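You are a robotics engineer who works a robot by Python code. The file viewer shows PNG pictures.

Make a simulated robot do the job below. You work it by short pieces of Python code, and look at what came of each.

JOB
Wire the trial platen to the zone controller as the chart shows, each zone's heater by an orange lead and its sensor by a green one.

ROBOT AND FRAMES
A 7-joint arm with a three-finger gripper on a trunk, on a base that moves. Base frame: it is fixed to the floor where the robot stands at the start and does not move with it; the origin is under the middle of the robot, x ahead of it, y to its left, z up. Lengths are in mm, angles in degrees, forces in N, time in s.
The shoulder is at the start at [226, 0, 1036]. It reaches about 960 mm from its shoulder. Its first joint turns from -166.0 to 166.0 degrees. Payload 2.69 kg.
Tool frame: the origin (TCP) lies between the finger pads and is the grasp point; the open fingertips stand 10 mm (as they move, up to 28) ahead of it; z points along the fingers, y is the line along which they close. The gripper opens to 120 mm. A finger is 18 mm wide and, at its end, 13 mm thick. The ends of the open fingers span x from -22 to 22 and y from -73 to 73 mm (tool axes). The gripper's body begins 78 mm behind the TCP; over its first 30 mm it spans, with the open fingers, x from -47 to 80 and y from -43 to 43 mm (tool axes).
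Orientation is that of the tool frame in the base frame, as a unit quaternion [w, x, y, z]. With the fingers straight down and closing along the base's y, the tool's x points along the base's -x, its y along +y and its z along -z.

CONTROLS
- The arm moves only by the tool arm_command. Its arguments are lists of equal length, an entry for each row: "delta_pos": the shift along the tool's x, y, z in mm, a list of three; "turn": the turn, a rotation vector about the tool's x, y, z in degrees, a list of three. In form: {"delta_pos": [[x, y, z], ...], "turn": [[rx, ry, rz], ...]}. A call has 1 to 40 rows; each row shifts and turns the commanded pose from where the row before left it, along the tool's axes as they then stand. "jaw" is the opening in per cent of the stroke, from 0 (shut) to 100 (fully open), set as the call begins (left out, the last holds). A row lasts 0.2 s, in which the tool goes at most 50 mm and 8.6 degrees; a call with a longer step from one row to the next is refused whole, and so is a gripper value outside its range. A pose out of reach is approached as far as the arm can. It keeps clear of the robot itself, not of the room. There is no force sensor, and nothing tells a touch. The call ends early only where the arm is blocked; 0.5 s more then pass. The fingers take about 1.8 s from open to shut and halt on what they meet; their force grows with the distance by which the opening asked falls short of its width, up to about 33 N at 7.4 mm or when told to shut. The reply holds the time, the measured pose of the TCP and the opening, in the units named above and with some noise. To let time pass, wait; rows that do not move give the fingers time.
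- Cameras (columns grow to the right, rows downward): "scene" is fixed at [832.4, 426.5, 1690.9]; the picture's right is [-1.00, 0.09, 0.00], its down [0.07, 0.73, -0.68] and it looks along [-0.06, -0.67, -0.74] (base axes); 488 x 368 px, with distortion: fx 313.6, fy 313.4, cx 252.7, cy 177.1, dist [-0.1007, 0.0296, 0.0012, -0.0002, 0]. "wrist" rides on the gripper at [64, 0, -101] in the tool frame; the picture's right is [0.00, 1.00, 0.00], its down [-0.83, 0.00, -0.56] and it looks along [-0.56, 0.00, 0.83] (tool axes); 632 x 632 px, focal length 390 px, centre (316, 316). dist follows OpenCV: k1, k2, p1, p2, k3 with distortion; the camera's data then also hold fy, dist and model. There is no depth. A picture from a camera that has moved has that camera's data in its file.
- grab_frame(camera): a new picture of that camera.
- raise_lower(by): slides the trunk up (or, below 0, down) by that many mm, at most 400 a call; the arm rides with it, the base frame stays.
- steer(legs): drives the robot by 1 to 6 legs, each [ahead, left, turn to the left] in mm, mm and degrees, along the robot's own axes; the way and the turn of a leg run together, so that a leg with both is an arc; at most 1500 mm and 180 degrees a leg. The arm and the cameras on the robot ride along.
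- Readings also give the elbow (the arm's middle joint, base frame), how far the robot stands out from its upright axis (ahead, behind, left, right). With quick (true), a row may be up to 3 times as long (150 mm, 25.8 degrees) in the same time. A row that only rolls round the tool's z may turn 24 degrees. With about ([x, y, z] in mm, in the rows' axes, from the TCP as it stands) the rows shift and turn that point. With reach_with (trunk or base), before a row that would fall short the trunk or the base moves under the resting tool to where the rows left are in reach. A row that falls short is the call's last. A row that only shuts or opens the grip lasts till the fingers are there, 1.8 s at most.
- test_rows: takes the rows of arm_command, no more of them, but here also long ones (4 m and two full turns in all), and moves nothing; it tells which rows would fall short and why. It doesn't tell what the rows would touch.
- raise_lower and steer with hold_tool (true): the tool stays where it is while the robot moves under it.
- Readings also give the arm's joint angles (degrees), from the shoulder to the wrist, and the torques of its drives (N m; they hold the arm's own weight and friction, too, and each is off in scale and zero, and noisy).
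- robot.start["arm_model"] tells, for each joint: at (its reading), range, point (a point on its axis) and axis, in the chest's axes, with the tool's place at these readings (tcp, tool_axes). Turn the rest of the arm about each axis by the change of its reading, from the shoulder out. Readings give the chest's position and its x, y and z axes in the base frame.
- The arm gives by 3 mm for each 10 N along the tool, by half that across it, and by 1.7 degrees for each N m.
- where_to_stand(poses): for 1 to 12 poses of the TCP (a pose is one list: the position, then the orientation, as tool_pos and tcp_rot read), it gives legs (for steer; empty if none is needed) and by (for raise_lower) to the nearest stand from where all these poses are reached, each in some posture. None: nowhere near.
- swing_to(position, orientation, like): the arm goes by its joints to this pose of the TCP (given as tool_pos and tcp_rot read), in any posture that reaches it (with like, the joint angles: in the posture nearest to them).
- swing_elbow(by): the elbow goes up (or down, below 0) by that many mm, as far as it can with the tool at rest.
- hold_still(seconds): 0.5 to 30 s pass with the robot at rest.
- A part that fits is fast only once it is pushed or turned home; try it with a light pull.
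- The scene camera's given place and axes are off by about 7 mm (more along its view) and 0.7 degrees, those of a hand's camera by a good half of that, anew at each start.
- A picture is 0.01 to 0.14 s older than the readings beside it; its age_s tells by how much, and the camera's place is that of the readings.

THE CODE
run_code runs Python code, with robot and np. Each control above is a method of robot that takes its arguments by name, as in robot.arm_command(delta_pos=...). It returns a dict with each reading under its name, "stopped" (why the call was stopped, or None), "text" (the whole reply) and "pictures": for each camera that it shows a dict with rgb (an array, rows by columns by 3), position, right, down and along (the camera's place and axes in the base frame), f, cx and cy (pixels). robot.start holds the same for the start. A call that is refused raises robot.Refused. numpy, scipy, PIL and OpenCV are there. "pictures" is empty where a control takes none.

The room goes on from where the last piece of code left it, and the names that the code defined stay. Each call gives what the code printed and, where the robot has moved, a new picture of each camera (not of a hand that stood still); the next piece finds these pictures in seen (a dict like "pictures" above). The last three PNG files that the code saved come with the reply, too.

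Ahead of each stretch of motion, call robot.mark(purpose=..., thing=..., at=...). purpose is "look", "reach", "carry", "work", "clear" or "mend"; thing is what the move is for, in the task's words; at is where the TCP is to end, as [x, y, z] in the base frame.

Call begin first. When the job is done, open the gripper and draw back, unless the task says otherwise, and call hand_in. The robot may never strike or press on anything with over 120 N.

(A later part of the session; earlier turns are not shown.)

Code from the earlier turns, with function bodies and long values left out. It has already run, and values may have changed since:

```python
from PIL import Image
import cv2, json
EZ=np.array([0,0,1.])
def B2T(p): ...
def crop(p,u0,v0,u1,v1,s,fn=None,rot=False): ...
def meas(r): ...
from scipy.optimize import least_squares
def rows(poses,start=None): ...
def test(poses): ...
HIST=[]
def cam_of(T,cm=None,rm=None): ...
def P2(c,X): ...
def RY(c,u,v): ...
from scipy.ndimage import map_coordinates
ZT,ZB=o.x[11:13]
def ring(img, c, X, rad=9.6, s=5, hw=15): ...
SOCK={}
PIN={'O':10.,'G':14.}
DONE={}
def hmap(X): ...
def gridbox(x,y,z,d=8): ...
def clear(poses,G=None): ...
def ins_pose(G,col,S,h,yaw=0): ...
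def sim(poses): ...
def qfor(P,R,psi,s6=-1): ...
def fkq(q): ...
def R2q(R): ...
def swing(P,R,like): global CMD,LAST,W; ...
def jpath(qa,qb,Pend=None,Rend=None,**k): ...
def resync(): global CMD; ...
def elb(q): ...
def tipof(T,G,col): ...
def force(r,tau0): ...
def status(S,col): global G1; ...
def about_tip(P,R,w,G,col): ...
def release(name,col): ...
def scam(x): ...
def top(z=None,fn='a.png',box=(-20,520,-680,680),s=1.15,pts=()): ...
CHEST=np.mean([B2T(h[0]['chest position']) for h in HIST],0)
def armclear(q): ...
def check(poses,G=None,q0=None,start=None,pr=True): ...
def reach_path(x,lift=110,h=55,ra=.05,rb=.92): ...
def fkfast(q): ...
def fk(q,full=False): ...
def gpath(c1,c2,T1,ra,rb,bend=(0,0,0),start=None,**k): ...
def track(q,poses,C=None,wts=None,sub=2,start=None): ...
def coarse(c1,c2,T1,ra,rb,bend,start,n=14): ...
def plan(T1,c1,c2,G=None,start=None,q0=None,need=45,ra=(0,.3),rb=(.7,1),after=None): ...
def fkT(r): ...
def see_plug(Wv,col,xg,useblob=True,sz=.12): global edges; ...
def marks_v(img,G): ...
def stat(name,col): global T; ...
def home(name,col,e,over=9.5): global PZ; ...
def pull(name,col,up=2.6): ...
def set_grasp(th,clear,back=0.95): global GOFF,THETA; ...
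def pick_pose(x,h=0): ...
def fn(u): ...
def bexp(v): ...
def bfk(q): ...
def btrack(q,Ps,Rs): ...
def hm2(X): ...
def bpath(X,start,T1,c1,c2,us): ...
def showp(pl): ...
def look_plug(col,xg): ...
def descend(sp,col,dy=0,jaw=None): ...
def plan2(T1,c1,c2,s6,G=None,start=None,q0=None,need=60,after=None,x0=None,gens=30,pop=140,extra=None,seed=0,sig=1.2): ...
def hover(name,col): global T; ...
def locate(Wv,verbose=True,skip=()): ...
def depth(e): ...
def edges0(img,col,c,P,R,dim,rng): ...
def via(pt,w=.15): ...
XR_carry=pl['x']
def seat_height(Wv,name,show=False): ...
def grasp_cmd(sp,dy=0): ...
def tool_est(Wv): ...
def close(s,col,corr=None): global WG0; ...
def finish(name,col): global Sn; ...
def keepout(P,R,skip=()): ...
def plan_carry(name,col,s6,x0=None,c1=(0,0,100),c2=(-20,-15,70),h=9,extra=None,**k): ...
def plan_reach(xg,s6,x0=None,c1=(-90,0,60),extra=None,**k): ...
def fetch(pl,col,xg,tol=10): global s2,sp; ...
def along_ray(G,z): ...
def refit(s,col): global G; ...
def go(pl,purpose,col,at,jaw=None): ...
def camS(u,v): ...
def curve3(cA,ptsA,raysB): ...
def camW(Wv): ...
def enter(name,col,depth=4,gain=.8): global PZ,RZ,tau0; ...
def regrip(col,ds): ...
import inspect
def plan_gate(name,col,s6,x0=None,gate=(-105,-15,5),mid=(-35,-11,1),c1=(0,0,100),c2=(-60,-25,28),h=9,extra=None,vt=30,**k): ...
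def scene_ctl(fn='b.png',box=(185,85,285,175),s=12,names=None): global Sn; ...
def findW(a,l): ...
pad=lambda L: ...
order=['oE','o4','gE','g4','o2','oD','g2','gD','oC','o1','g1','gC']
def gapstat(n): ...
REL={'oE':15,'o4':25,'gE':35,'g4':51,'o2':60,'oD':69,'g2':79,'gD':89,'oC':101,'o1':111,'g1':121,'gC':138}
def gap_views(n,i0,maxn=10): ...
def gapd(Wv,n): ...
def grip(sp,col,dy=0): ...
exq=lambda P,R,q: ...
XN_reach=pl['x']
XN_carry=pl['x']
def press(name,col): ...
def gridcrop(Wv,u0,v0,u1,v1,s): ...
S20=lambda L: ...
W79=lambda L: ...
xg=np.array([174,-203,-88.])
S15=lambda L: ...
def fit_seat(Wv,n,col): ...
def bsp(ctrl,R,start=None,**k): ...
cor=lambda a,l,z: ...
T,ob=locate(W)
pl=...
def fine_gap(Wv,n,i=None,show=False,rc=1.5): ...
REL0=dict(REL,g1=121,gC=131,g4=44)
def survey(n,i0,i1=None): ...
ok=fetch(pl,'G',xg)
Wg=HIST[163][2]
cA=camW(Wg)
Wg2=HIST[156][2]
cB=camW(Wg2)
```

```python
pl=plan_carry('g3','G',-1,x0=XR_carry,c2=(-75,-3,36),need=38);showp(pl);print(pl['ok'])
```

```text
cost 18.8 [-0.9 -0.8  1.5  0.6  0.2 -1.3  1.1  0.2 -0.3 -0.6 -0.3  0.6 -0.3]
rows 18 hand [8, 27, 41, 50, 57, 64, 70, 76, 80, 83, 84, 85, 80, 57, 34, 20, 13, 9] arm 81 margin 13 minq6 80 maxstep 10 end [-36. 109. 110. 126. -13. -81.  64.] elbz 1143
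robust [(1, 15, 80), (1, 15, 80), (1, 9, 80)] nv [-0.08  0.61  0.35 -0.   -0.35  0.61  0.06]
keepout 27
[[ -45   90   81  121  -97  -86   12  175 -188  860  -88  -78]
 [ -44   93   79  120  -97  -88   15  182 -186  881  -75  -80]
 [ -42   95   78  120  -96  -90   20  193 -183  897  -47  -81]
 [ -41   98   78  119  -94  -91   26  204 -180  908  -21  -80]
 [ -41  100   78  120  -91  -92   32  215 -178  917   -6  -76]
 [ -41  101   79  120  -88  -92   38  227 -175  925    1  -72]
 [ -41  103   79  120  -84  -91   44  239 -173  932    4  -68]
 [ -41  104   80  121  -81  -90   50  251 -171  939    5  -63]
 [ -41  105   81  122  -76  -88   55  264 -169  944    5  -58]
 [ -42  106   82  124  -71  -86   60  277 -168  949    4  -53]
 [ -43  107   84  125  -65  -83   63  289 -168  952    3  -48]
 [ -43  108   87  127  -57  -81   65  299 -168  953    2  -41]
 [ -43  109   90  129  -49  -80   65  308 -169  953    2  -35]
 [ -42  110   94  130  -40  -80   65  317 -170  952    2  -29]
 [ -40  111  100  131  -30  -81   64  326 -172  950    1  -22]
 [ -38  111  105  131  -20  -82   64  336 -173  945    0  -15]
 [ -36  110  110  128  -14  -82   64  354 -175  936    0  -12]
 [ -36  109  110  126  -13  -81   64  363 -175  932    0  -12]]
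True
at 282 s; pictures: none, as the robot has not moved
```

```python
if go(pl,'carry','G',pl['T'][0]): e=hover('g3','G')
```

```text
t 285.6 stop None w 14.0 cmd [ 362.6  -174.79  932.18] q [-37.4, 106.1, 107.9, 126.5, -12.2, -81.6, 67.5] chestz 1036.1
   pos [-1.99  1.31  1.92] [ 0.1  -0.18 -0.13] | fk [-0.8   1.52  2.66] [ 0.11 -0.13 -0.12] | cam [-2.42  3.19  2.78] [-0.06  0.04 -0.19]
  dq [-2. -3. -2.  0.  1. -1.  4.]
  locate [ 0.17 -0.12  0.4  -0.   -0.01 -0.01] [('o5', 82), ('g3', 85)] maxres 0.03
  tip-socket [-1.91  1.49 10.79] axis [ 0.  0. -1.] slip px [-5.89 -0.02]
at 286 s; pictures: scene, wrist, a.png
```

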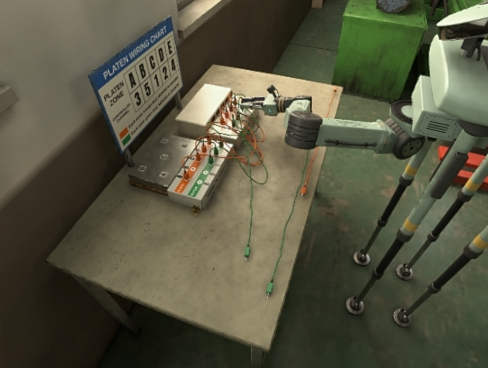

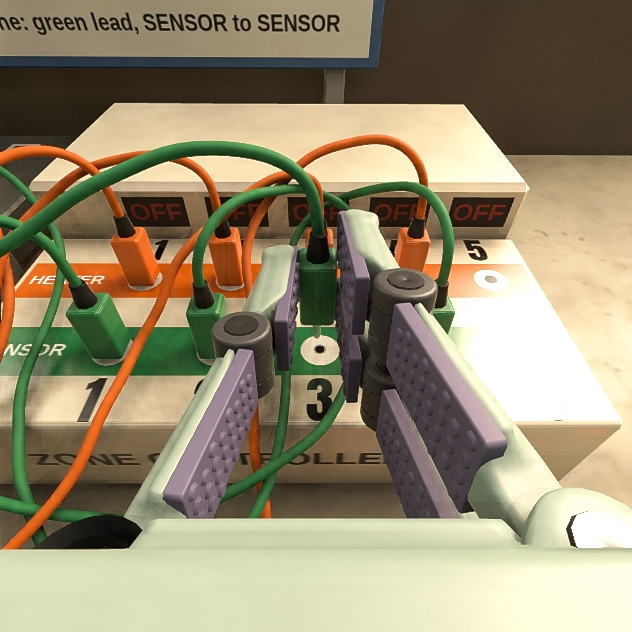

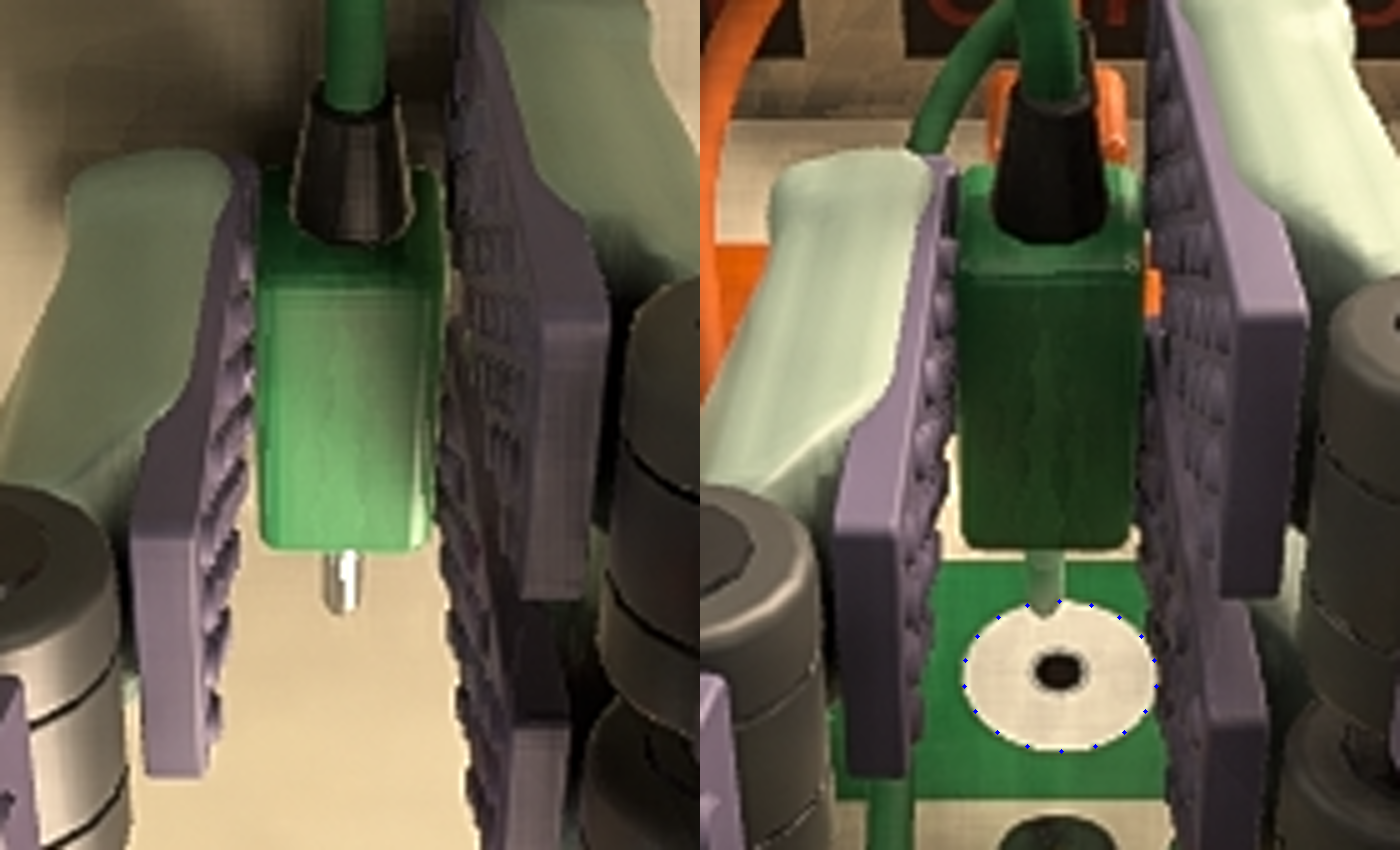

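```python
PULL={'O':2.0,'G':1.5}
def press(name,col):
    e,Fo=enter(name,col)
    if e[2]>-1.2 or np.hypot(*e[:2])>1.9: print('NOT ENTERED');return False
    e1,Fo=home(name,col,e,10.5);g1_=gapd(W,name);print('  depth %.2f gap %.2f corner %.2f'%(depth(e1),g1_,(T[0]+T[1]@[-22,0,28.3])[2]-ZB))
    if depth(e1)>-PIN[col]+.45 or not g1_<.7: print('NOT HOME');crop(W,258,215,378,345,6,'a.png');return False
    e2,Fo=pull(name,col,PULL[col]);Image.fromarray(np.hstack([crop(hh[2],278,265,358,345,6) for hh in HIST[-2:]])).save('a.png')
    ok=abs(depth(e2)-depth(e1))<.5 and Fo[2]<-1.0;print('HOLDS' if ok else 'CHECK','depth %.2f'%depth(e2));return ok
finish('g3','G');REL0['g3']=len(HIST)-1
for n in ('g3','g1','g2'):
    o=fine_gap(W,n);print(n,o and o[:4])
print(survey('g1',163))
```

```text
tip-socket [ 0.34 -0.07 -3.46] rings 2 F [ 4.28 -1.21  0.34] slip px [-5.87 -0.03] axis [ 0.  0. -1.]
  tip-socket [  0.18  -0.03 -14.53] rings 1 F [ 0.33  1.85 18.15] slip px [-5.87  0.08] axis [-0. -0. -1.]
  depth -14.38 gap 0.50 corner 2.31
  tip-socket [ -0.13   0.02 -14.4 ] rings 1 F [ 4.14  0.81 -3.37] slip px [-5.87  0.05] axis [-0. -0. -1.]
HOLDS depth -14.51
t 290.8 stop None w 21.5 cmd [ 309.2  -175.94  936.94] q [-38.0, 106.8, 106.4, 135.1, -13.7, -89.5, 66.2] chestz 1034.6
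   pos [0.52 0.81 0.46] [-0.04 -0.    0.21] | fk [0.1  0.11 3.16] [-0.    0.03  0.15] | cam [-1.47  0.43  2.62] [-0.33  0.27  0.28]
gap [ 0.25 -0.13]
g3 (np.float64(0.6623076452671325), [0.6647345105923126, nan], array([24, 13,  0]), 0.1677945503345045)
g1 (np.float64(1.0805754509596408), [1.0854529512159181, 1.0708853907045837], array([13, 13, 13]), 0.1938742892550738)
g2 (np.float64(1.001568437798222), [0.9808120168935928, 2.904663967775119], array([15, 13, 13]), 0.19410990382135404)
[(163, np.float64(1.09), [1.08, nan])]
at 291 s; pictures: scene, wrist, a.png, c.png, b.png
```

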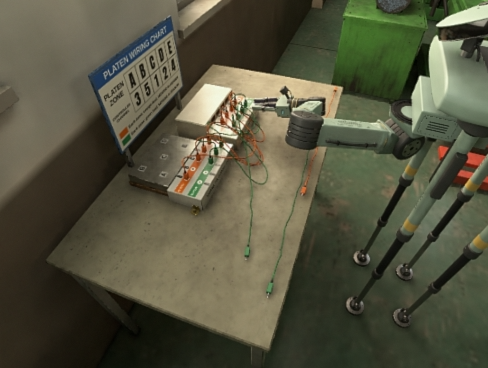

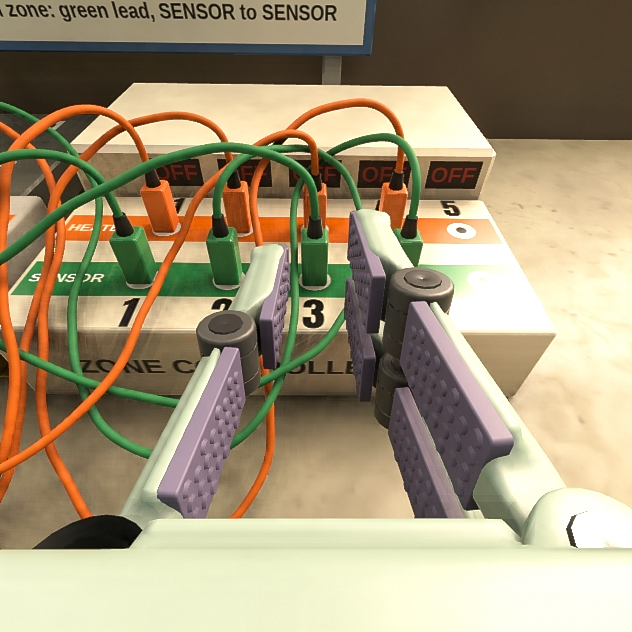

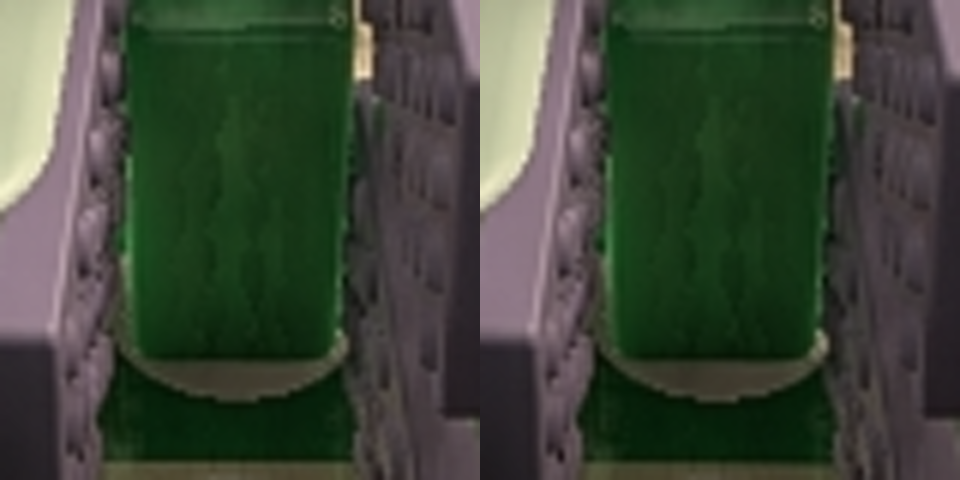

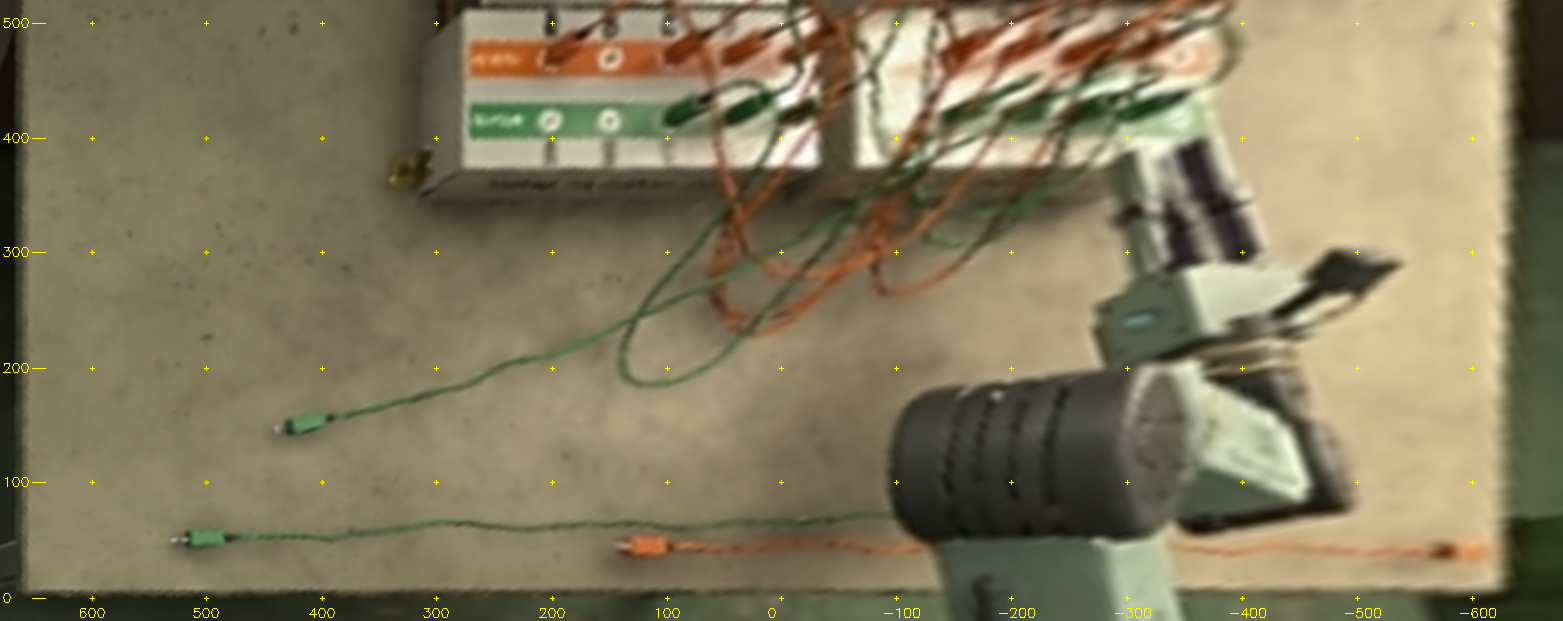

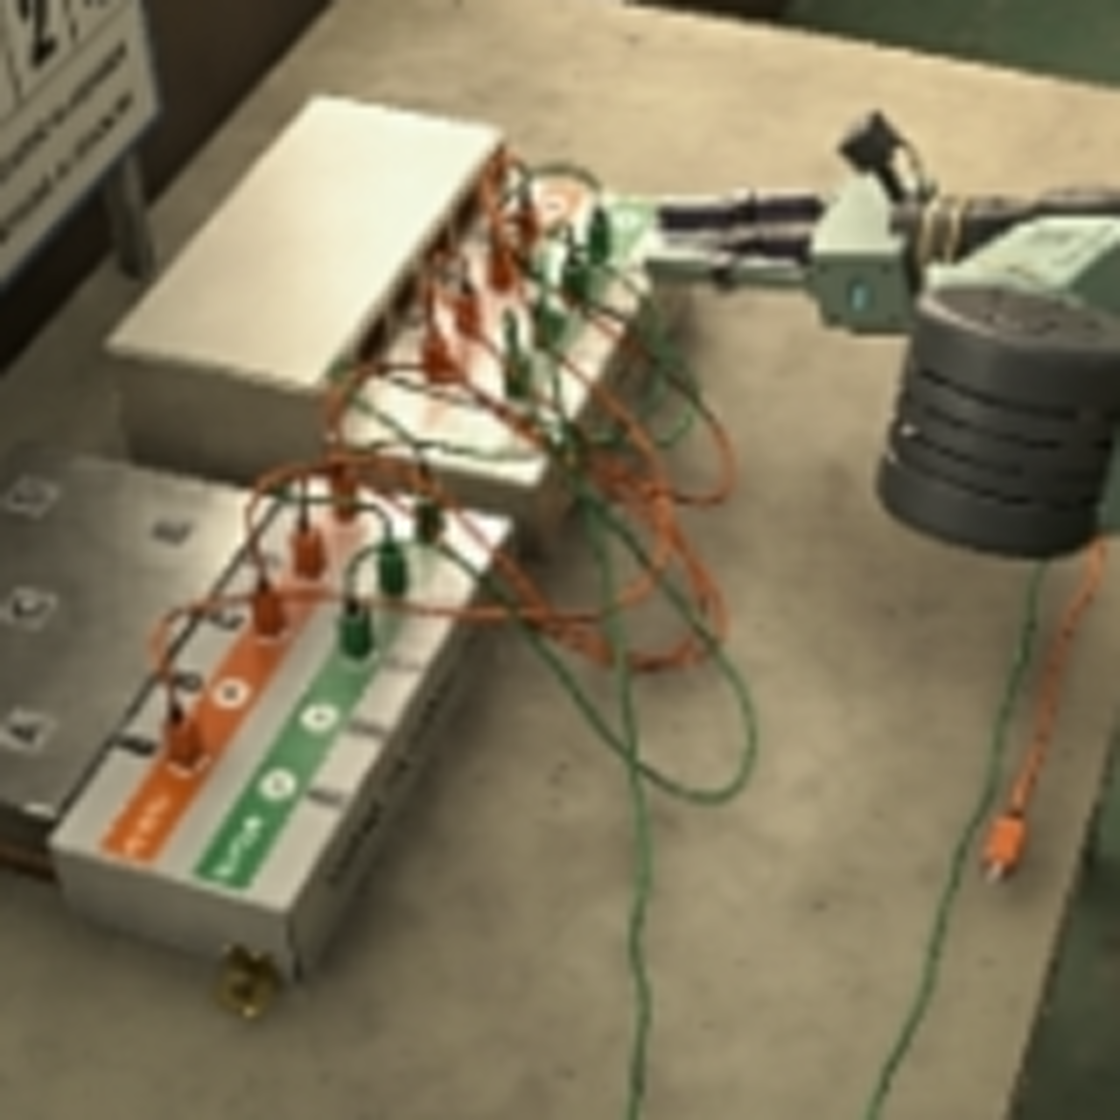

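```python
set_grasp(10,3.2,2.2);xg=np.array([44.5,120,90.])
Tp=pick_pose(xg);print(Tp[0])
import time;t0=time.time()
c_=[plan_reach(xg,1,x0_,c1=(-45,15,55),gens=45,pop=180,seed=sd) for x0_,sd in((XN_reach,1),(None,2))]
print(time.time()-t0)
for p_ in c_: showp(p_);print(p_['ok'])
```

```text
grasp 10 [-8.73  0.   29.86]
[ 44.5  106.22 852.96]
cost 36.7 [-1.5 -1.2  1.9 -1.1  0.3 -1.4  1.3 -2.  -1.5 -0.6 -0.8  2.  -0.5]
rows 24 hand [94, 96, 95, 91, 90, 95, 104, 112, 120, 121, 118, 116, 113, 111, 108, 105, 103, 99, 96, 92, 88, 77, 62, 53] arm 70 margin 2 minq6 4 maxstep 18 end [-98. 122.  79. 142.  69.  78.  46.] elbz 1233
robust [(1, -12, 69), (1, -6, 69), (1, 3, 69)] nv [ 0.19  0.62  0.32 -0.   -0.26  0.15 -0.62]
cost 36.7 [-0.8 -0.8  2.  -1.4  0.4 -1.6  1.6 -1.9 -1.6 -0.7 -0.9  2.  -0.5]
rows 24 hand [94, 98, 97, 94, 94, 99, 109, 117, 125, 127, 125, 122, 119, 117, 114, 110, 107, 104, 100, 95, 90, 78, 62, 53] arm 73 margin 2 minq6 5 maxstep 17 end [-98. 122.  79. 142.  69.  78.  46.] elbz 1233
robust [(1, -12, 72), (1, -6, 72), (1, 3, 72)] nv [ 0.19  0.62  0.32 -0.   -0.26  0.15 -0.62]
84.17088913917542
[[ -39  107  106  137  -13  -89   66  304 -173  944   -1  -12]
 [ -43  107  106  139   -7  -86   63  296 -167  952   -5   -9]
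 [ -50  106  108  142    3  -79   59  289 -159  959  -11   -5]
 [ -58  105  109  144   14  -69   54  280 -149  964  -18   -2]
 [ -66  104  109  144   24  -55   48  271 -136  968  -25    0]
 [ -75  104  108  143   32  -39   42  260 -123  971  -33   -1]
 [ -82  102  104  141   39  -22   36  249 -110  973  -41   -4]
 [ -87   98   98  138   44   -4   33  239  -97  974  -48   -9]
 [ -89   95   93  134   44   12   33  230  -86  974  -54  -14]
 [ -89   93   89  131   42   26   35  220  -75  974  -60  -19]
 [ -89   94   86  127   39   37   37  211  -64  973  -66  -25]
 [ -87   96   85  123   37   47   39  201  -53  972  -73  -30]
 [ -85   99   84  119   36   56   40  191  -41  971  -79  -36]
 [ -84  101   83  116   35   64   42  180  -30  969  -87  -41]
 [ -82  104   83  114   35   71   44  169  -17  967  -94  -47]
 [ -80  107   84  112   36   78   46  157   -4  964 -103  -52]
 [ -79  110   84  112   38   83   48  143   10  961 -113  -58]
 [ -79  112   84  113   40   86   50  128   25  957 -124  -63]
 [ -81  115   84  117   44   88   51  112   42  952 -136  -69]
 [ -84  118   82  122   49   88   52   95   58  945 -152  -76]
 [ -88  121   80  128   55   85   51   78   75  937  178  -81]
 [ -94  122   78  136   62   82   49   61   91  927  117  -83]
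 [ -98  122   78  141   68   79   47   47  104  912   90  -80]
 [ -98  122   79  142   69   78   46   44  106  903   90  -80]]
False
[[ -39  107  106  137  -13  -89   66  304 -174  944   -1  -12]
 [ -43  107  106  140   -7  -86   63  296 -168  953   -5   -9]
 [ -50  106  107  142    3  -78   59  288 -161  961  -11   -5]
 [ -57  105  109  144   13  -68   54  280 -152  967  -18   -2]
 [ -66  104  109  144   23  -55   49  271 -140  972  -26    0]
 [ -74  104  107  143   32  -39   43  261 -127  976  -34   -1]
 [ -81  102  103  141   39  -22   37  250 -115  978  -41   -4]
 [ -86   99   98  138   43   -5   34  240 -102  979  -48   -8]
 [ -89   95   93  134   43   12   33  230  -91  980  -54  -13]
 [ -89   94   88  131   41   25   35  221  -80  980  -60  -19]
 [ -88   94   86  127   39   37   37  211  -68  979  -66  -24]
 [ -87   96   84  123   36   47   39  201  -57  978  -73  -30]
 [ -85   99   83  119   35   56   41  191  -45  977  -79  -35]
 [ -83  101   83  116   34   64   42  180  -33  975  -87  -41]
 [ -82  104   83  114   34   71   44  168  -20  972  -95  -46]
 [ -80  107   83  112   35   78   46  155   -6  969 -103  -52]
 [ -80  110   83  112   37   83   48  141    8  966 -112  -57]
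 [ -80  113   83  114   40   86   50  126   24  961 -122  -63]
 [ -82  115   83  117   44   88   51  110   41  955 -134  -70]
 [ -85  118   82  122   49   87   52   93   58  948 -150  -76]
 [ -89  120   79  129   55   85   51   77   75  940  179  -82]
 [ -95  122   77  136   62   82   49   60   91  928  116  -83]
 [ -98  122   77  141   68   79   47   47  104  912   90  -80]
 [ -98  122   79  142   69   78   46   44  106  903   90  -80]]
False
at 291 s; pictures: none, as the robot has not moved
```

```python
print('CHEST',CHEST,LAST['chest position'],[k for k in LAST if k not in('pictures','text')])
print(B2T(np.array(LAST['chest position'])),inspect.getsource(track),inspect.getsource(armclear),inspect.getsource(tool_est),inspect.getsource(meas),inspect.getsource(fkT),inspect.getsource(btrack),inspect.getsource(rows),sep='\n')
for th in (10,7,4):
    set_grasp(th,4,2.2);Tp=pick_pose(xg);q=track(c_[0]['qs'][-1],[Tp]*3,start=c_[0]['path'][-1]);print(th,q[-1].round(1))
print(LAST['text'])
```

```text
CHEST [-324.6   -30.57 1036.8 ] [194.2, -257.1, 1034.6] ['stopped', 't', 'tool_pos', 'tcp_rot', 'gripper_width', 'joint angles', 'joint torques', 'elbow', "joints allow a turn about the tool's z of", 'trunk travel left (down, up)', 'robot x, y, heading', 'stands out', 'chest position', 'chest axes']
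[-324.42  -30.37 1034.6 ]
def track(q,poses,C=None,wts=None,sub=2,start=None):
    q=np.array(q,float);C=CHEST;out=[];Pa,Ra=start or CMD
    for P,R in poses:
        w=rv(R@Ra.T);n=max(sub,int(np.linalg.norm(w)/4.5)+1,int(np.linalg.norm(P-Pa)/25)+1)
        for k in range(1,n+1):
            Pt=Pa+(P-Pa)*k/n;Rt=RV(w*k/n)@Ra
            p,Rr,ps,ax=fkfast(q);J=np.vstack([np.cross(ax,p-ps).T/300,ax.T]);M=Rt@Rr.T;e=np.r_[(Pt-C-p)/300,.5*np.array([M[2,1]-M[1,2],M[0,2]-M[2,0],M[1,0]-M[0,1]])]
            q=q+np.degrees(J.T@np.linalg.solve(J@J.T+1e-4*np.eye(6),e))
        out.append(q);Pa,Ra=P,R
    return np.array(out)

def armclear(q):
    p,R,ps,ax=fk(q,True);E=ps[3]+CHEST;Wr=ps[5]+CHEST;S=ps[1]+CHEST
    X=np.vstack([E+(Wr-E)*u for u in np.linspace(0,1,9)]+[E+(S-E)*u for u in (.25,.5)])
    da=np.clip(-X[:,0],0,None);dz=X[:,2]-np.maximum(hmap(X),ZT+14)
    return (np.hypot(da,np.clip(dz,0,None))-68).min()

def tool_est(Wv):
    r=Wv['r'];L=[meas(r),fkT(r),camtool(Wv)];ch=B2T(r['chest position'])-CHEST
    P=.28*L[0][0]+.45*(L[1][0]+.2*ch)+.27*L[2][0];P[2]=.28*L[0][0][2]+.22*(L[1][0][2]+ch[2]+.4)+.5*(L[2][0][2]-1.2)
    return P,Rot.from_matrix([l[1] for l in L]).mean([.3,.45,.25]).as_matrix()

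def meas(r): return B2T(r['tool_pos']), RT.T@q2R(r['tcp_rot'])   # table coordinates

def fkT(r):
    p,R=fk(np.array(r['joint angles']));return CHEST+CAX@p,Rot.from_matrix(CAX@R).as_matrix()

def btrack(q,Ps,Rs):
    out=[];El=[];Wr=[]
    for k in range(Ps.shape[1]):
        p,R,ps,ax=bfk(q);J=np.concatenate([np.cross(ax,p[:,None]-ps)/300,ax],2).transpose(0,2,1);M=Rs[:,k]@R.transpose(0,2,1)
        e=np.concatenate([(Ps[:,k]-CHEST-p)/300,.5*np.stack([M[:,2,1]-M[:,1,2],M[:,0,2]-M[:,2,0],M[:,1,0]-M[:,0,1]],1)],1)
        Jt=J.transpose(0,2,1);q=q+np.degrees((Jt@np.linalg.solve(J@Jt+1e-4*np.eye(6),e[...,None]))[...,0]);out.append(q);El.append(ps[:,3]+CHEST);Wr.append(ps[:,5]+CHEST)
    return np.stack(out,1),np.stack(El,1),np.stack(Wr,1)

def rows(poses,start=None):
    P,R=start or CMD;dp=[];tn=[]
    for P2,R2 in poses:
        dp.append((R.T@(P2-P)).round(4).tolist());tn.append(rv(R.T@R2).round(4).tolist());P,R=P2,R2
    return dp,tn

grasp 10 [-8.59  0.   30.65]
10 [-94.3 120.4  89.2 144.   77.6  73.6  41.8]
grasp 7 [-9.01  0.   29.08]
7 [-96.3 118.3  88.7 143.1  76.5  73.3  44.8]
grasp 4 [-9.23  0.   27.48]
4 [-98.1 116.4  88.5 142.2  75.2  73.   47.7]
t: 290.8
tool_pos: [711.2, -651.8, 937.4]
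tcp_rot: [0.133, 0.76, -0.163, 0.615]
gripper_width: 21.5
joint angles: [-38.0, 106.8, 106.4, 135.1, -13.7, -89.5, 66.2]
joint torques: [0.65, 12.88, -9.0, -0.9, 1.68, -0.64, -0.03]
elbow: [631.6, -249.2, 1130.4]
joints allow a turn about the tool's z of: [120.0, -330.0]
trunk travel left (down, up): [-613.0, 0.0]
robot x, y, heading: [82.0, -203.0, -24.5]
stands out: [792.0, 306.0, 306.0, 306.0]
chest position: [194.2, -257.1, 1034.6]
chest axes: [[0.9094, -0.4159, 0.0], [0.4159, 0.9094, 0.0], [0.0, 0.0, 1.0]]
at 291 s; pictures: none, as the robot has not moved
```

```python
set_grasp(7,4.4,2.2)
c2_=[plan_reach(xg,1,x0_,c1=(-45,15,55),gens=36,pop=150,seed=sd,extra=lambda P,R,q:.5*np.clip(q[:,:,1].max(1)-110,0,None)) for x0_,sd in((c_[0]['x'],1),(XN_reach,2))]
for p_ in c2_: showp(p_);print(p_['ok'],test(p_['path']+[pick_pose(xg,25),pick_pose(xg)]))
```

```text
grasp 7 [-8.96  0.   29.48]
cost 37.7 [-1.2 -0.7  2.1 -1.3  0.6 -1.4  1.5 -1.9 -1.3 -0.9 -2.5  2.5 -0.4]
rows 27 hand [95, 98, 99, 99, 97, 96, 96, 97, 100, 103, 106, 110, 112, 115, 119, 114, 109, 104, 99, 95, 92, 89, 86, 83, 77, 63, 54] arm 77 margin 4 minq6 4 maxstep 17 end [-98. 110.  76. 141.  72.  88.  45.] elbz 1168
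robust [(1, 0, 80), (1, 3, 80), (1, 3, 64)] nv [ 0.19  0.62  0.32 -0.   -0.26  0.15 -0.62]
cost 37.7 [-0.9 -0.7  1.9 -1.3  0.7 -1.4  1.7 -2.1 -1.2 -1.2 -2.3  2.4 -0.5]
rows 27 hand [95, 99, 101, 101, 100, 98, 97, 96, 98, 102, 106, 110, 115, 119, 124, 120, 114, 109, 104, 99, 96, 92, 89, 85, 77, 63, 54] arm 65 margin 4 minq6 3 maxstep 17 end [-98. 110.  76. 141.  72.  88.  45.] elbz 1168
robust [(1, 0, 80), (1, 3, 76), (1, 3, 52)] nv [ 0.19  0.62  0.32 -0.   -0.26  0.15 -0.62]
[[ -39  107  106  137  -13  -89   66  304 -174  944   -1  -12]
 [ -44  107  106  139   -8  -84   64  297 -168  953   -5  -10]
 [ -51  106  106  142    0  -75   60  291 -161  961  -12   -7]
 [ -58  105  106  143    9  -65   56  285 -153  966  -19   -5]
 [ -66  102  106  143   17  -52   51  278 -145  971  -26   -3]
 [ -73   99  105  142   25  -37   46  271 -135  975  -33   -1]
 [ -80   93  102  139   32  -21   41  263 -125  978  -41   -1]
 [ -84   86   98  135   36   -4   38  254 -114  980  -48   -1]
 [ -87   80   94  131   35   13   37  245 -102  981  -56   -2]
 [ -87   77   90  126   32   27   38  235  -89  982  -64   -3]
 [ -86   76   88  121   29   40   39  224  -76  982  -71   -5]
 [ -85   77   86  116   26   51   40  212  -62  982  -79   -7]
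 [ -83   79   85  112   24   62   41  199  -48  980  -87   -9]
 [ -82   81   85  107   23   72   42  185  -32  978  -94  -13]
 [ -80   84   84  105   23   80   43  170  -16  975 -101  -17]
 [ -80   87   84  103   25   86   45  156   -1  972 -106  -23]
 [ -80   90   83  103   28   91   47  142   13  968 -111  -29]
 [ -80   93   83  105   31   94   48  130   26  964 -115  -36]
 [ -81   96   82  107   35   95   50  118   37  960 -118  -44]
 [ -83   99   81  111   40   96   51  107   48  955 -122  -51]
 [ -85  101   79  115   44   96   52   96   59  951 -125  -59]
 [ -87  104   78  119   49   95   52   87   68  946 -128  -67]
 [ -89  106   77  124   54   93   51   77   78  940 -134  -75]
 [ -92  108   75  130   59   92   50   67   87  934 -149  -82]
 [ -95  110   74  136   65   90   47   56   97  925  134  -86]
 [ -97  111   75  140   70   88   45   47  106  912   90  -83]
 [ -98  110   76  141   72   88   45   44  108  903   90  -83]]
True every row is in reach
[[ -39  107  106  137  -13  -89   66  304 -174  944   -1  -12]
 [ -44  107  105  140   -9  -84   64  297 -169  953   -6  -10]
 [ -51  107  105  142   -1  -74   61  290 -162  961  -13   -8]
 [ -59  105  105  143    7  -63   57  284 -156  967  -20   -6]
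 [ -66  102  105  143   16  -51   53  278 -149  972  -27   -3]
 [ -73   98  104  141   24  -36   48  271 -140  976  -34   -2]
 [ -79   92  101  138   31  -20   44  263 -131  980  -42    0]
 [ -84   84   98  135   35   -3   41  255 -121  982  -49    0]
 [ -86   77   93  130   35   14   41  246 -109  985  -57    0]
 [ -86   74   90  126   32   28   42  235  -97  986  -65   -1]
 [ -85   74   87  121   28   40   43  224  -84  987  -73   -2]
 [ -84   75   86  116   26   52   43  212  -70  986  -80   -5]
 [ -82   77   84  111   24   62   44  199  -55  985  -88   -8]
 [ -81   80   84  107   23   72   45  185  -39  983  -95  -11]
 [ -79   83   83  105   23   80   46  171  -23  980 -101  -16]
 [ -79   87   83  103   25   86   47  157   -8  977 -107  -22]
 [ -79   90   83  103   27   91   48  143    7  973 -112  -29]
 [ -79   93   82  105   31   94   50  130   21  969 -116  -36]
 [ -81   96   81  107   35   96   51  118   33  964 -119  -43]
 [ -82   99   80  110   39   96   52  107   45  959 -122  -51]
 [ -84  101   79  114   44   96   53   96   56  954 -125  -59]
 [ -87  104   78  119   48   95   52   86   66  949 -129  -67]
 [ -89  106   76  124   54   94   51   76   76  943 -135  -74]
 [ -92  108   75  130   59   92   50   67   86  936 -149  -82]
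 [ -95  110   74  136   65   90   47   56   96  926  135  -86]
 [ -97  111   75  140   70   88   45   46  106  912   90  -83]
 [ -98  110   76  141   72   88   45   44  108  903   90  -83]]
True every row is in reach
at 291 s; pictures: scene, wrist
```

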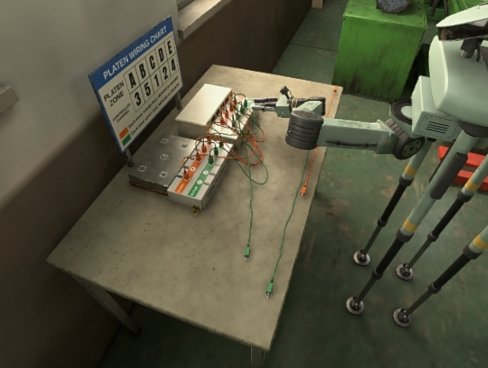

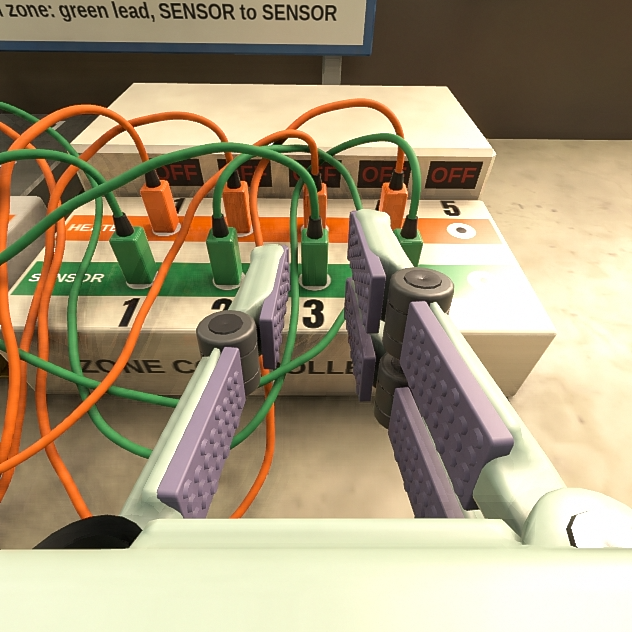

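```python
pl=c2_[0];set_grasp(7,3.9,2.0);ok=fetch(pl,'O',xg);print(ok)
```

```text
grasp 7 [-8.82  0.   28.96]
t 296.7 stop None w 21.5 cmd [ 44.5  107.52 903.24] q [-97.0, 106.5, 74.7, 141.1, 72.9, 91.4, 44.2] chestz 1037.1
   pos [-1.39 -0.28  1.86] [ 0.06 -0.05  0.03] | fk [-1.29 -0.24  1.94] [ 0.02 -0.1  -0.01] | cam [-0.95 -1.2   3.01] [-0.08 -0.2   0.23]
  dq [ 1. -4. -1.  0.  1.  4. -1.]
  plug at [ 44.65 119.1   89.92] free dz [0.6, -1.4] n 109 rms [0.19, 0.33] in tool [-2.27 -1.3  80.97] yaw -0.1
t 298.0 stop None w 21.5 cmd [ 45.93 107.52 850.84] q [-95.7, 103.7, 84.3, 143.1, 82.0, 87.6, 42.3] chestz 1037.1
   pos [-1.36  1.58  0.96] [-0.02 -0.09  0.17] | fk [-1.69  1.46  1.38] [ 0.02 -0.13  0.11] | cam [-3.34  2.13  2.89] [ 0.08 -0.19  0.45]
  plug at [ 44.3  120.16  89.87] free dz [-0.5, 0.4] n 133 rms [0.18, 0.43] in tool [-7.55 -0.49 28.78] yaw -0.2
  off [ 1.27 -0.49 -0.18] [0.09, 10.26, -7.68, -0.79, 0.2, 0.2, -0.07] [-613.0, 0.0]
  plug at [ 44.7  119.48  89.8 ] free dz [-0.2, 0.8] n 132 rms [0.2, 0.5] in tool [-8.13 -0.38 28.95] yaw -0.3
  width 14.0 dx [ 0.12 -0.1   0.7   0.32  0.   -0.07] sd 0.23
  plug [-8.33 -0.1  28.27] pitch 6.96 yaw -0.07 roll -0.32 tip [-33.15  -0.13  31.3 ]
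  back 1.4
True
at 299 s; pictures: scene, wrist, a.png
```

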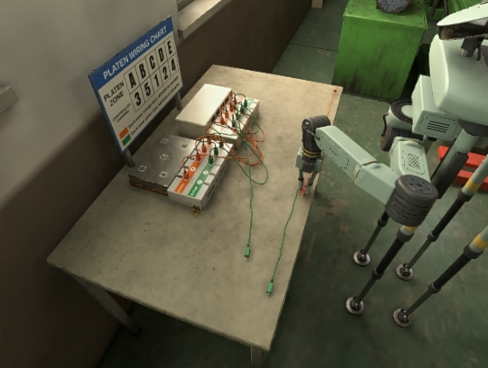

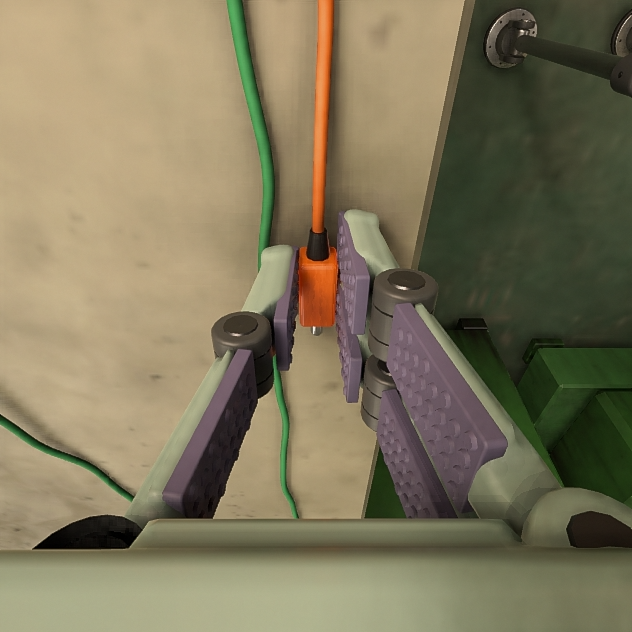

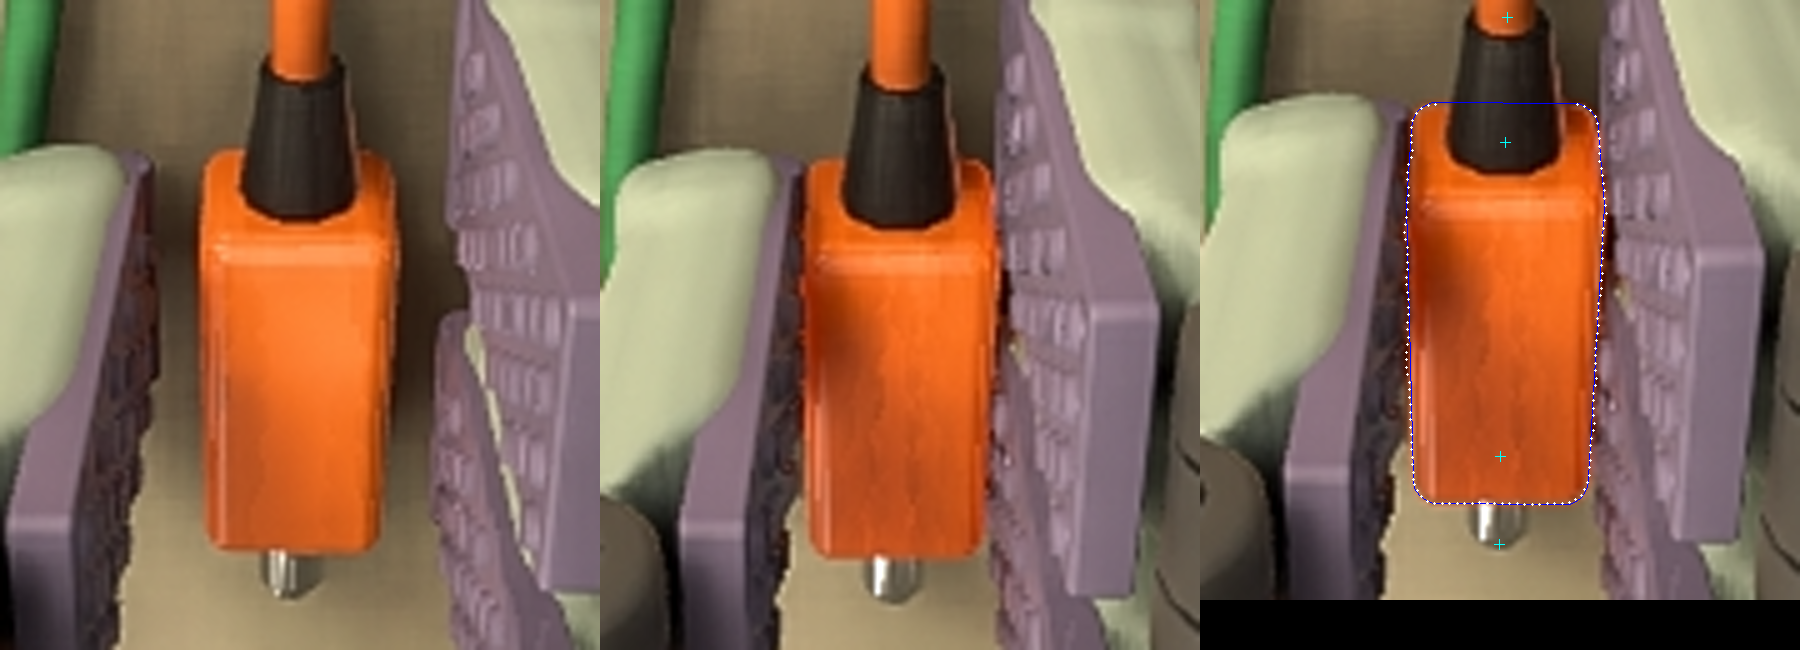

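```python
scene_ctl('b.png',(175,130,255,190),16)
cA=camW(HIST[147][2]);S16=lambda L:[camS(175+u/16-.5,130+v/16-.5) for u,v in L]
print(curve3(cA,[(320,190),(345,160),(380,168),(420,190),(470,225),(520,255),(560,280),(600,310)],S16([(155,650),(135,570),(125,510),(160,470),(230,440),(320,410),(420,392),(520,385),(660,380),(800,372)])).round())
c_=[plan_gate('oB','O',-1,x0=XN_carry,gate=(-85,3,10),mid=(-35,1,0),c2=(-55,5,40),vt=30,gens=36,pop=150,seed=sd,need=40) for sd in (1,2)]
pl=min(c_,key=lambda p:len(p['path'])+(0 if p['ok'] else 99));showp(pl);print(pl['ok'])
```

```text
[[439. 242.  54.   0.]
 [447. 230.  65.   0.]
 [450. 213.  60.   0.]
 [449. 191.  49.   0.]
 [449. 160.  29.   0.]
 [426. 140.  26.   0.]
 [394. 139.  37.   0.]
 [374. 134.  40.   0.]]
cost 29.1 [-0.9 -0.7  0.9  0.6  1.2 -1.6  1.1 -1.8  1.8 -1.1 -2.5 -0.8 -0.2]
rows 27 hand [8, 23, 35, 44, 53, 60, 67, 74, 82, 89, 96, 103, 106, 103, 100, 96, 94, 92, 92, 93, 94, 95, 96, 96, 93, 34, 15] arm 63 margin 5 minq6 6 maxstep 13 end [-92. 107. 112. 125.  30. -34.  49.] elbz 1129
robust [(1, 4, 59), (1, 4, 63), (1, 4, 63)] nv [-0.07  0.67  0.21  0.   -0.23 -0.67  0.09]
rows 31 hand [7, 23, 35, 44, 52, 60, 67, 74, 81, 88, 95, 102, 107, 104, 101, 97, 94, 93, 92, 92, 93, 95, 96, 96, 94, 37, 9, 5, 5, 5, 5] arm 53 margin 5 minq6 2 maxstep 13 end [-79. 104. 113. 111.  26. -32.  49.] elbz 1111
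keepout 20
tip [(254, 152, 70), (269, 159, 67), (284, 166, 62), (298, 174, 56), (311, 182, 49), (324, 190, 41), (342, 197, 28), (366, 195, 13), (392, 194, 9), (417, 194, 9), (433, 193, 9), (439, 193, 9)]
cost 29.1 [-0.8 -0.7  0.9  0.5  1.2 -1.6  1.1 -1.7  1.8 -1.1 -2.5 -0.7 -0.3]
rows 27 hand [8, 23, 35, 44, 53, 61, 67, 74, 81, 89, 96, 103, 105, 102, 100, 96, 94, 93, 93, 94, 95, 96, 97, 96, 93, 34, 15] arm 63 margin 5 minq6 6 maxstep 13 end [-92. 107. 112. 125.  30. -34.  49.] elbz 1131
robust [(1, 4, 62), (1, 4, 63), (1, 4, 63)] nv [-0.07  0.67  0.21  0.   -0.23 -0.67  0.09]
rows 31 hand [8, 23, 35, 44, 52, 60, 67, 73, 81, 88, 95, 102, 106, 103, 101, 97, 94, 93, 93, 93, 94, 96, 97, 96, 94, 37, 9, 5, 5, 5, 5] arm 53 margin 5 minq6 2 maxstep 13 end [-79. 104. 114. 111.  27. -33.  49.] elbz 1113
keepout 20
tip [(253, 151, 68), (269, 158, 65), (283, 166, 61), (297, 174, 55), (310, 182, 49), (323, 190, 41), (342, 197, 28), (366, 195, 13), (392, 194, 9), (417, 194, 9), (433, 193, 9), (439, 193, 9)]
[[ -95  104   83  142   80   88   43   47  107  860   93  -83]
 [ -96  103   80  138   74   90   49   53  109  878  145  -87]
 [ -95  101   79  131   67   92   55   61  113  893 -139  -82]
 [ -94   99   79  124   61   95   60   69  117  904 -127  -74]
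 [ -93   97   79  118   55   98   63   78  121  914 -122  -67]
 [ -92   95   80  112   50  100   65   87  125  923 -118  -59]
 [ -91   93   81  106   45  102   66   96  129  931 -115  -51]
 [ -90   90   81  101   41  103   66  106  133  939 -112  -44]
 [ -89   88   81   97   36  103   65  116  138  945 -108  -37]
 [ -89   86   82   93   32  103   63  126  142  952 -104  -30]
 [ -90   84   82   91   29  101   61  136  147  957  -99  -24]
 [ -91   82   82   90   25   98   58  147  151  963  -93  -18]
 [ -93   80   82   90   23   93   56  158  156  967  -88  -13]
 [ -95   78   82   91   21   87   53  169  160  971  -81   -9]
 [ -98   76   83   94   21   81   51  181  164  974  -74   -6]
 [-100   75   83   97   21   73   49  192  168  976  -67   -3]
 [-103   73   84  101   21   64   47  203  172  978  -59   -2]
 [-106   73   85  106   23   55   45  215  176  979  -51   -1]
 [-109   73   86  110   25   45   44  227  180  978  -43   -1]
 [-110   74   88  115   29   34   42  238  184  977  -36   -1]
 [-111   76   90  119   32   22   41  250  187  975  -28   -2]
 [-111   81   94  122   35   10   39  262  190  972  -21   -3]
 [-109   88   98  125   37   -2   39  273  192  968  -15   -4]
 [-105   97  102  127   36  -14   40  285  194  963   -9   -5]
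 [-101  104  107  128   33  -25   44  297  196  956   -4   -6]
 [ -94  108  111  127   30  -34   49  315  197  943    0   -7]
 [ -90  106  113  123   30  -34   50  339  195  929    0   -7]
 [ -86  105  113  118   28  -34   50  365  194  925    0   -7]
 [ -82  105  113  114   27  -33   50  390  194  924    0   -7]
 [ -80  104  113  111   27  -33   50  406  193  925    0   -7]
 [ -79  104  113  111   26  -32   49  412  193  925    0   -7]]
True
at 299 s; pictures: b.png
```

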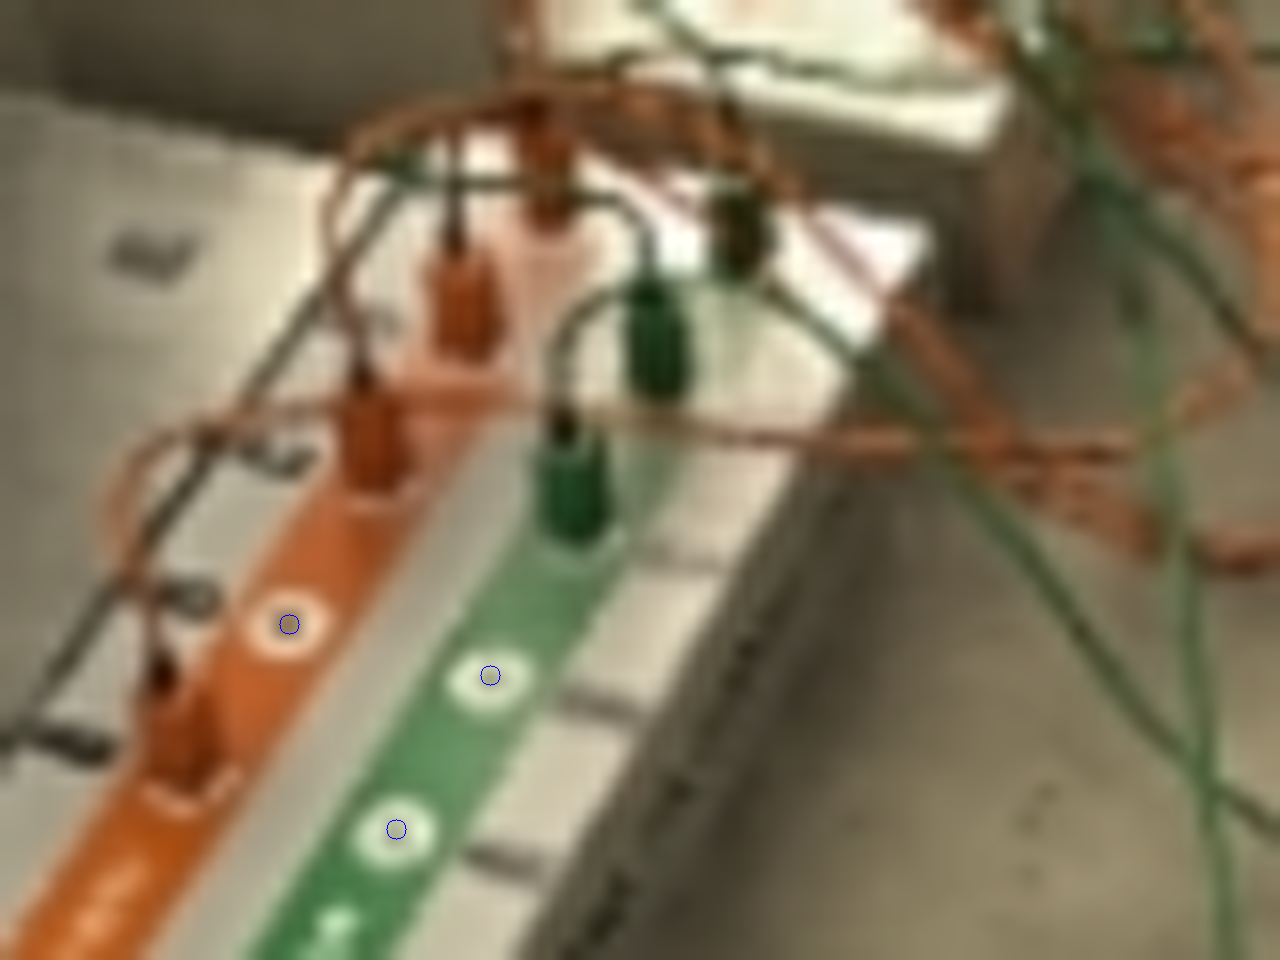

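```python
if go(pl,'carry','O',pl['T'][0]): e=hover('oB','O')
```

```text
t 305.8 stop None w 14.0 cmd [411.64 193.14 924.68] q [-79.7, 103.2, 112.6, 110.4, 26.5, -31.5, 50.4] chestz 1036.8
   pos [-0.01  0.82  2.02] [-0.17 -0.12 -0.11] | fk [0.13 0.14 1.25] [-0.12 -0.17 -0.34] | cam [-1.4   1.15  2.53] [-0.33 -0.17 -0.27]
  dq [-1. -1. -1. -0.  0.  1.  1.]
  locate [-0.6   0.33 -0.49  0.    0.01 -0.02] [('oB', 81), ('gB', 90)] maxres 0.06
  tip-socket [-1.44  0.36  9.67] axis [ 0. -0. -1.] slip px [-0.16 -0.24]
at 306 s; pictures: scene, wrist, a.png
```

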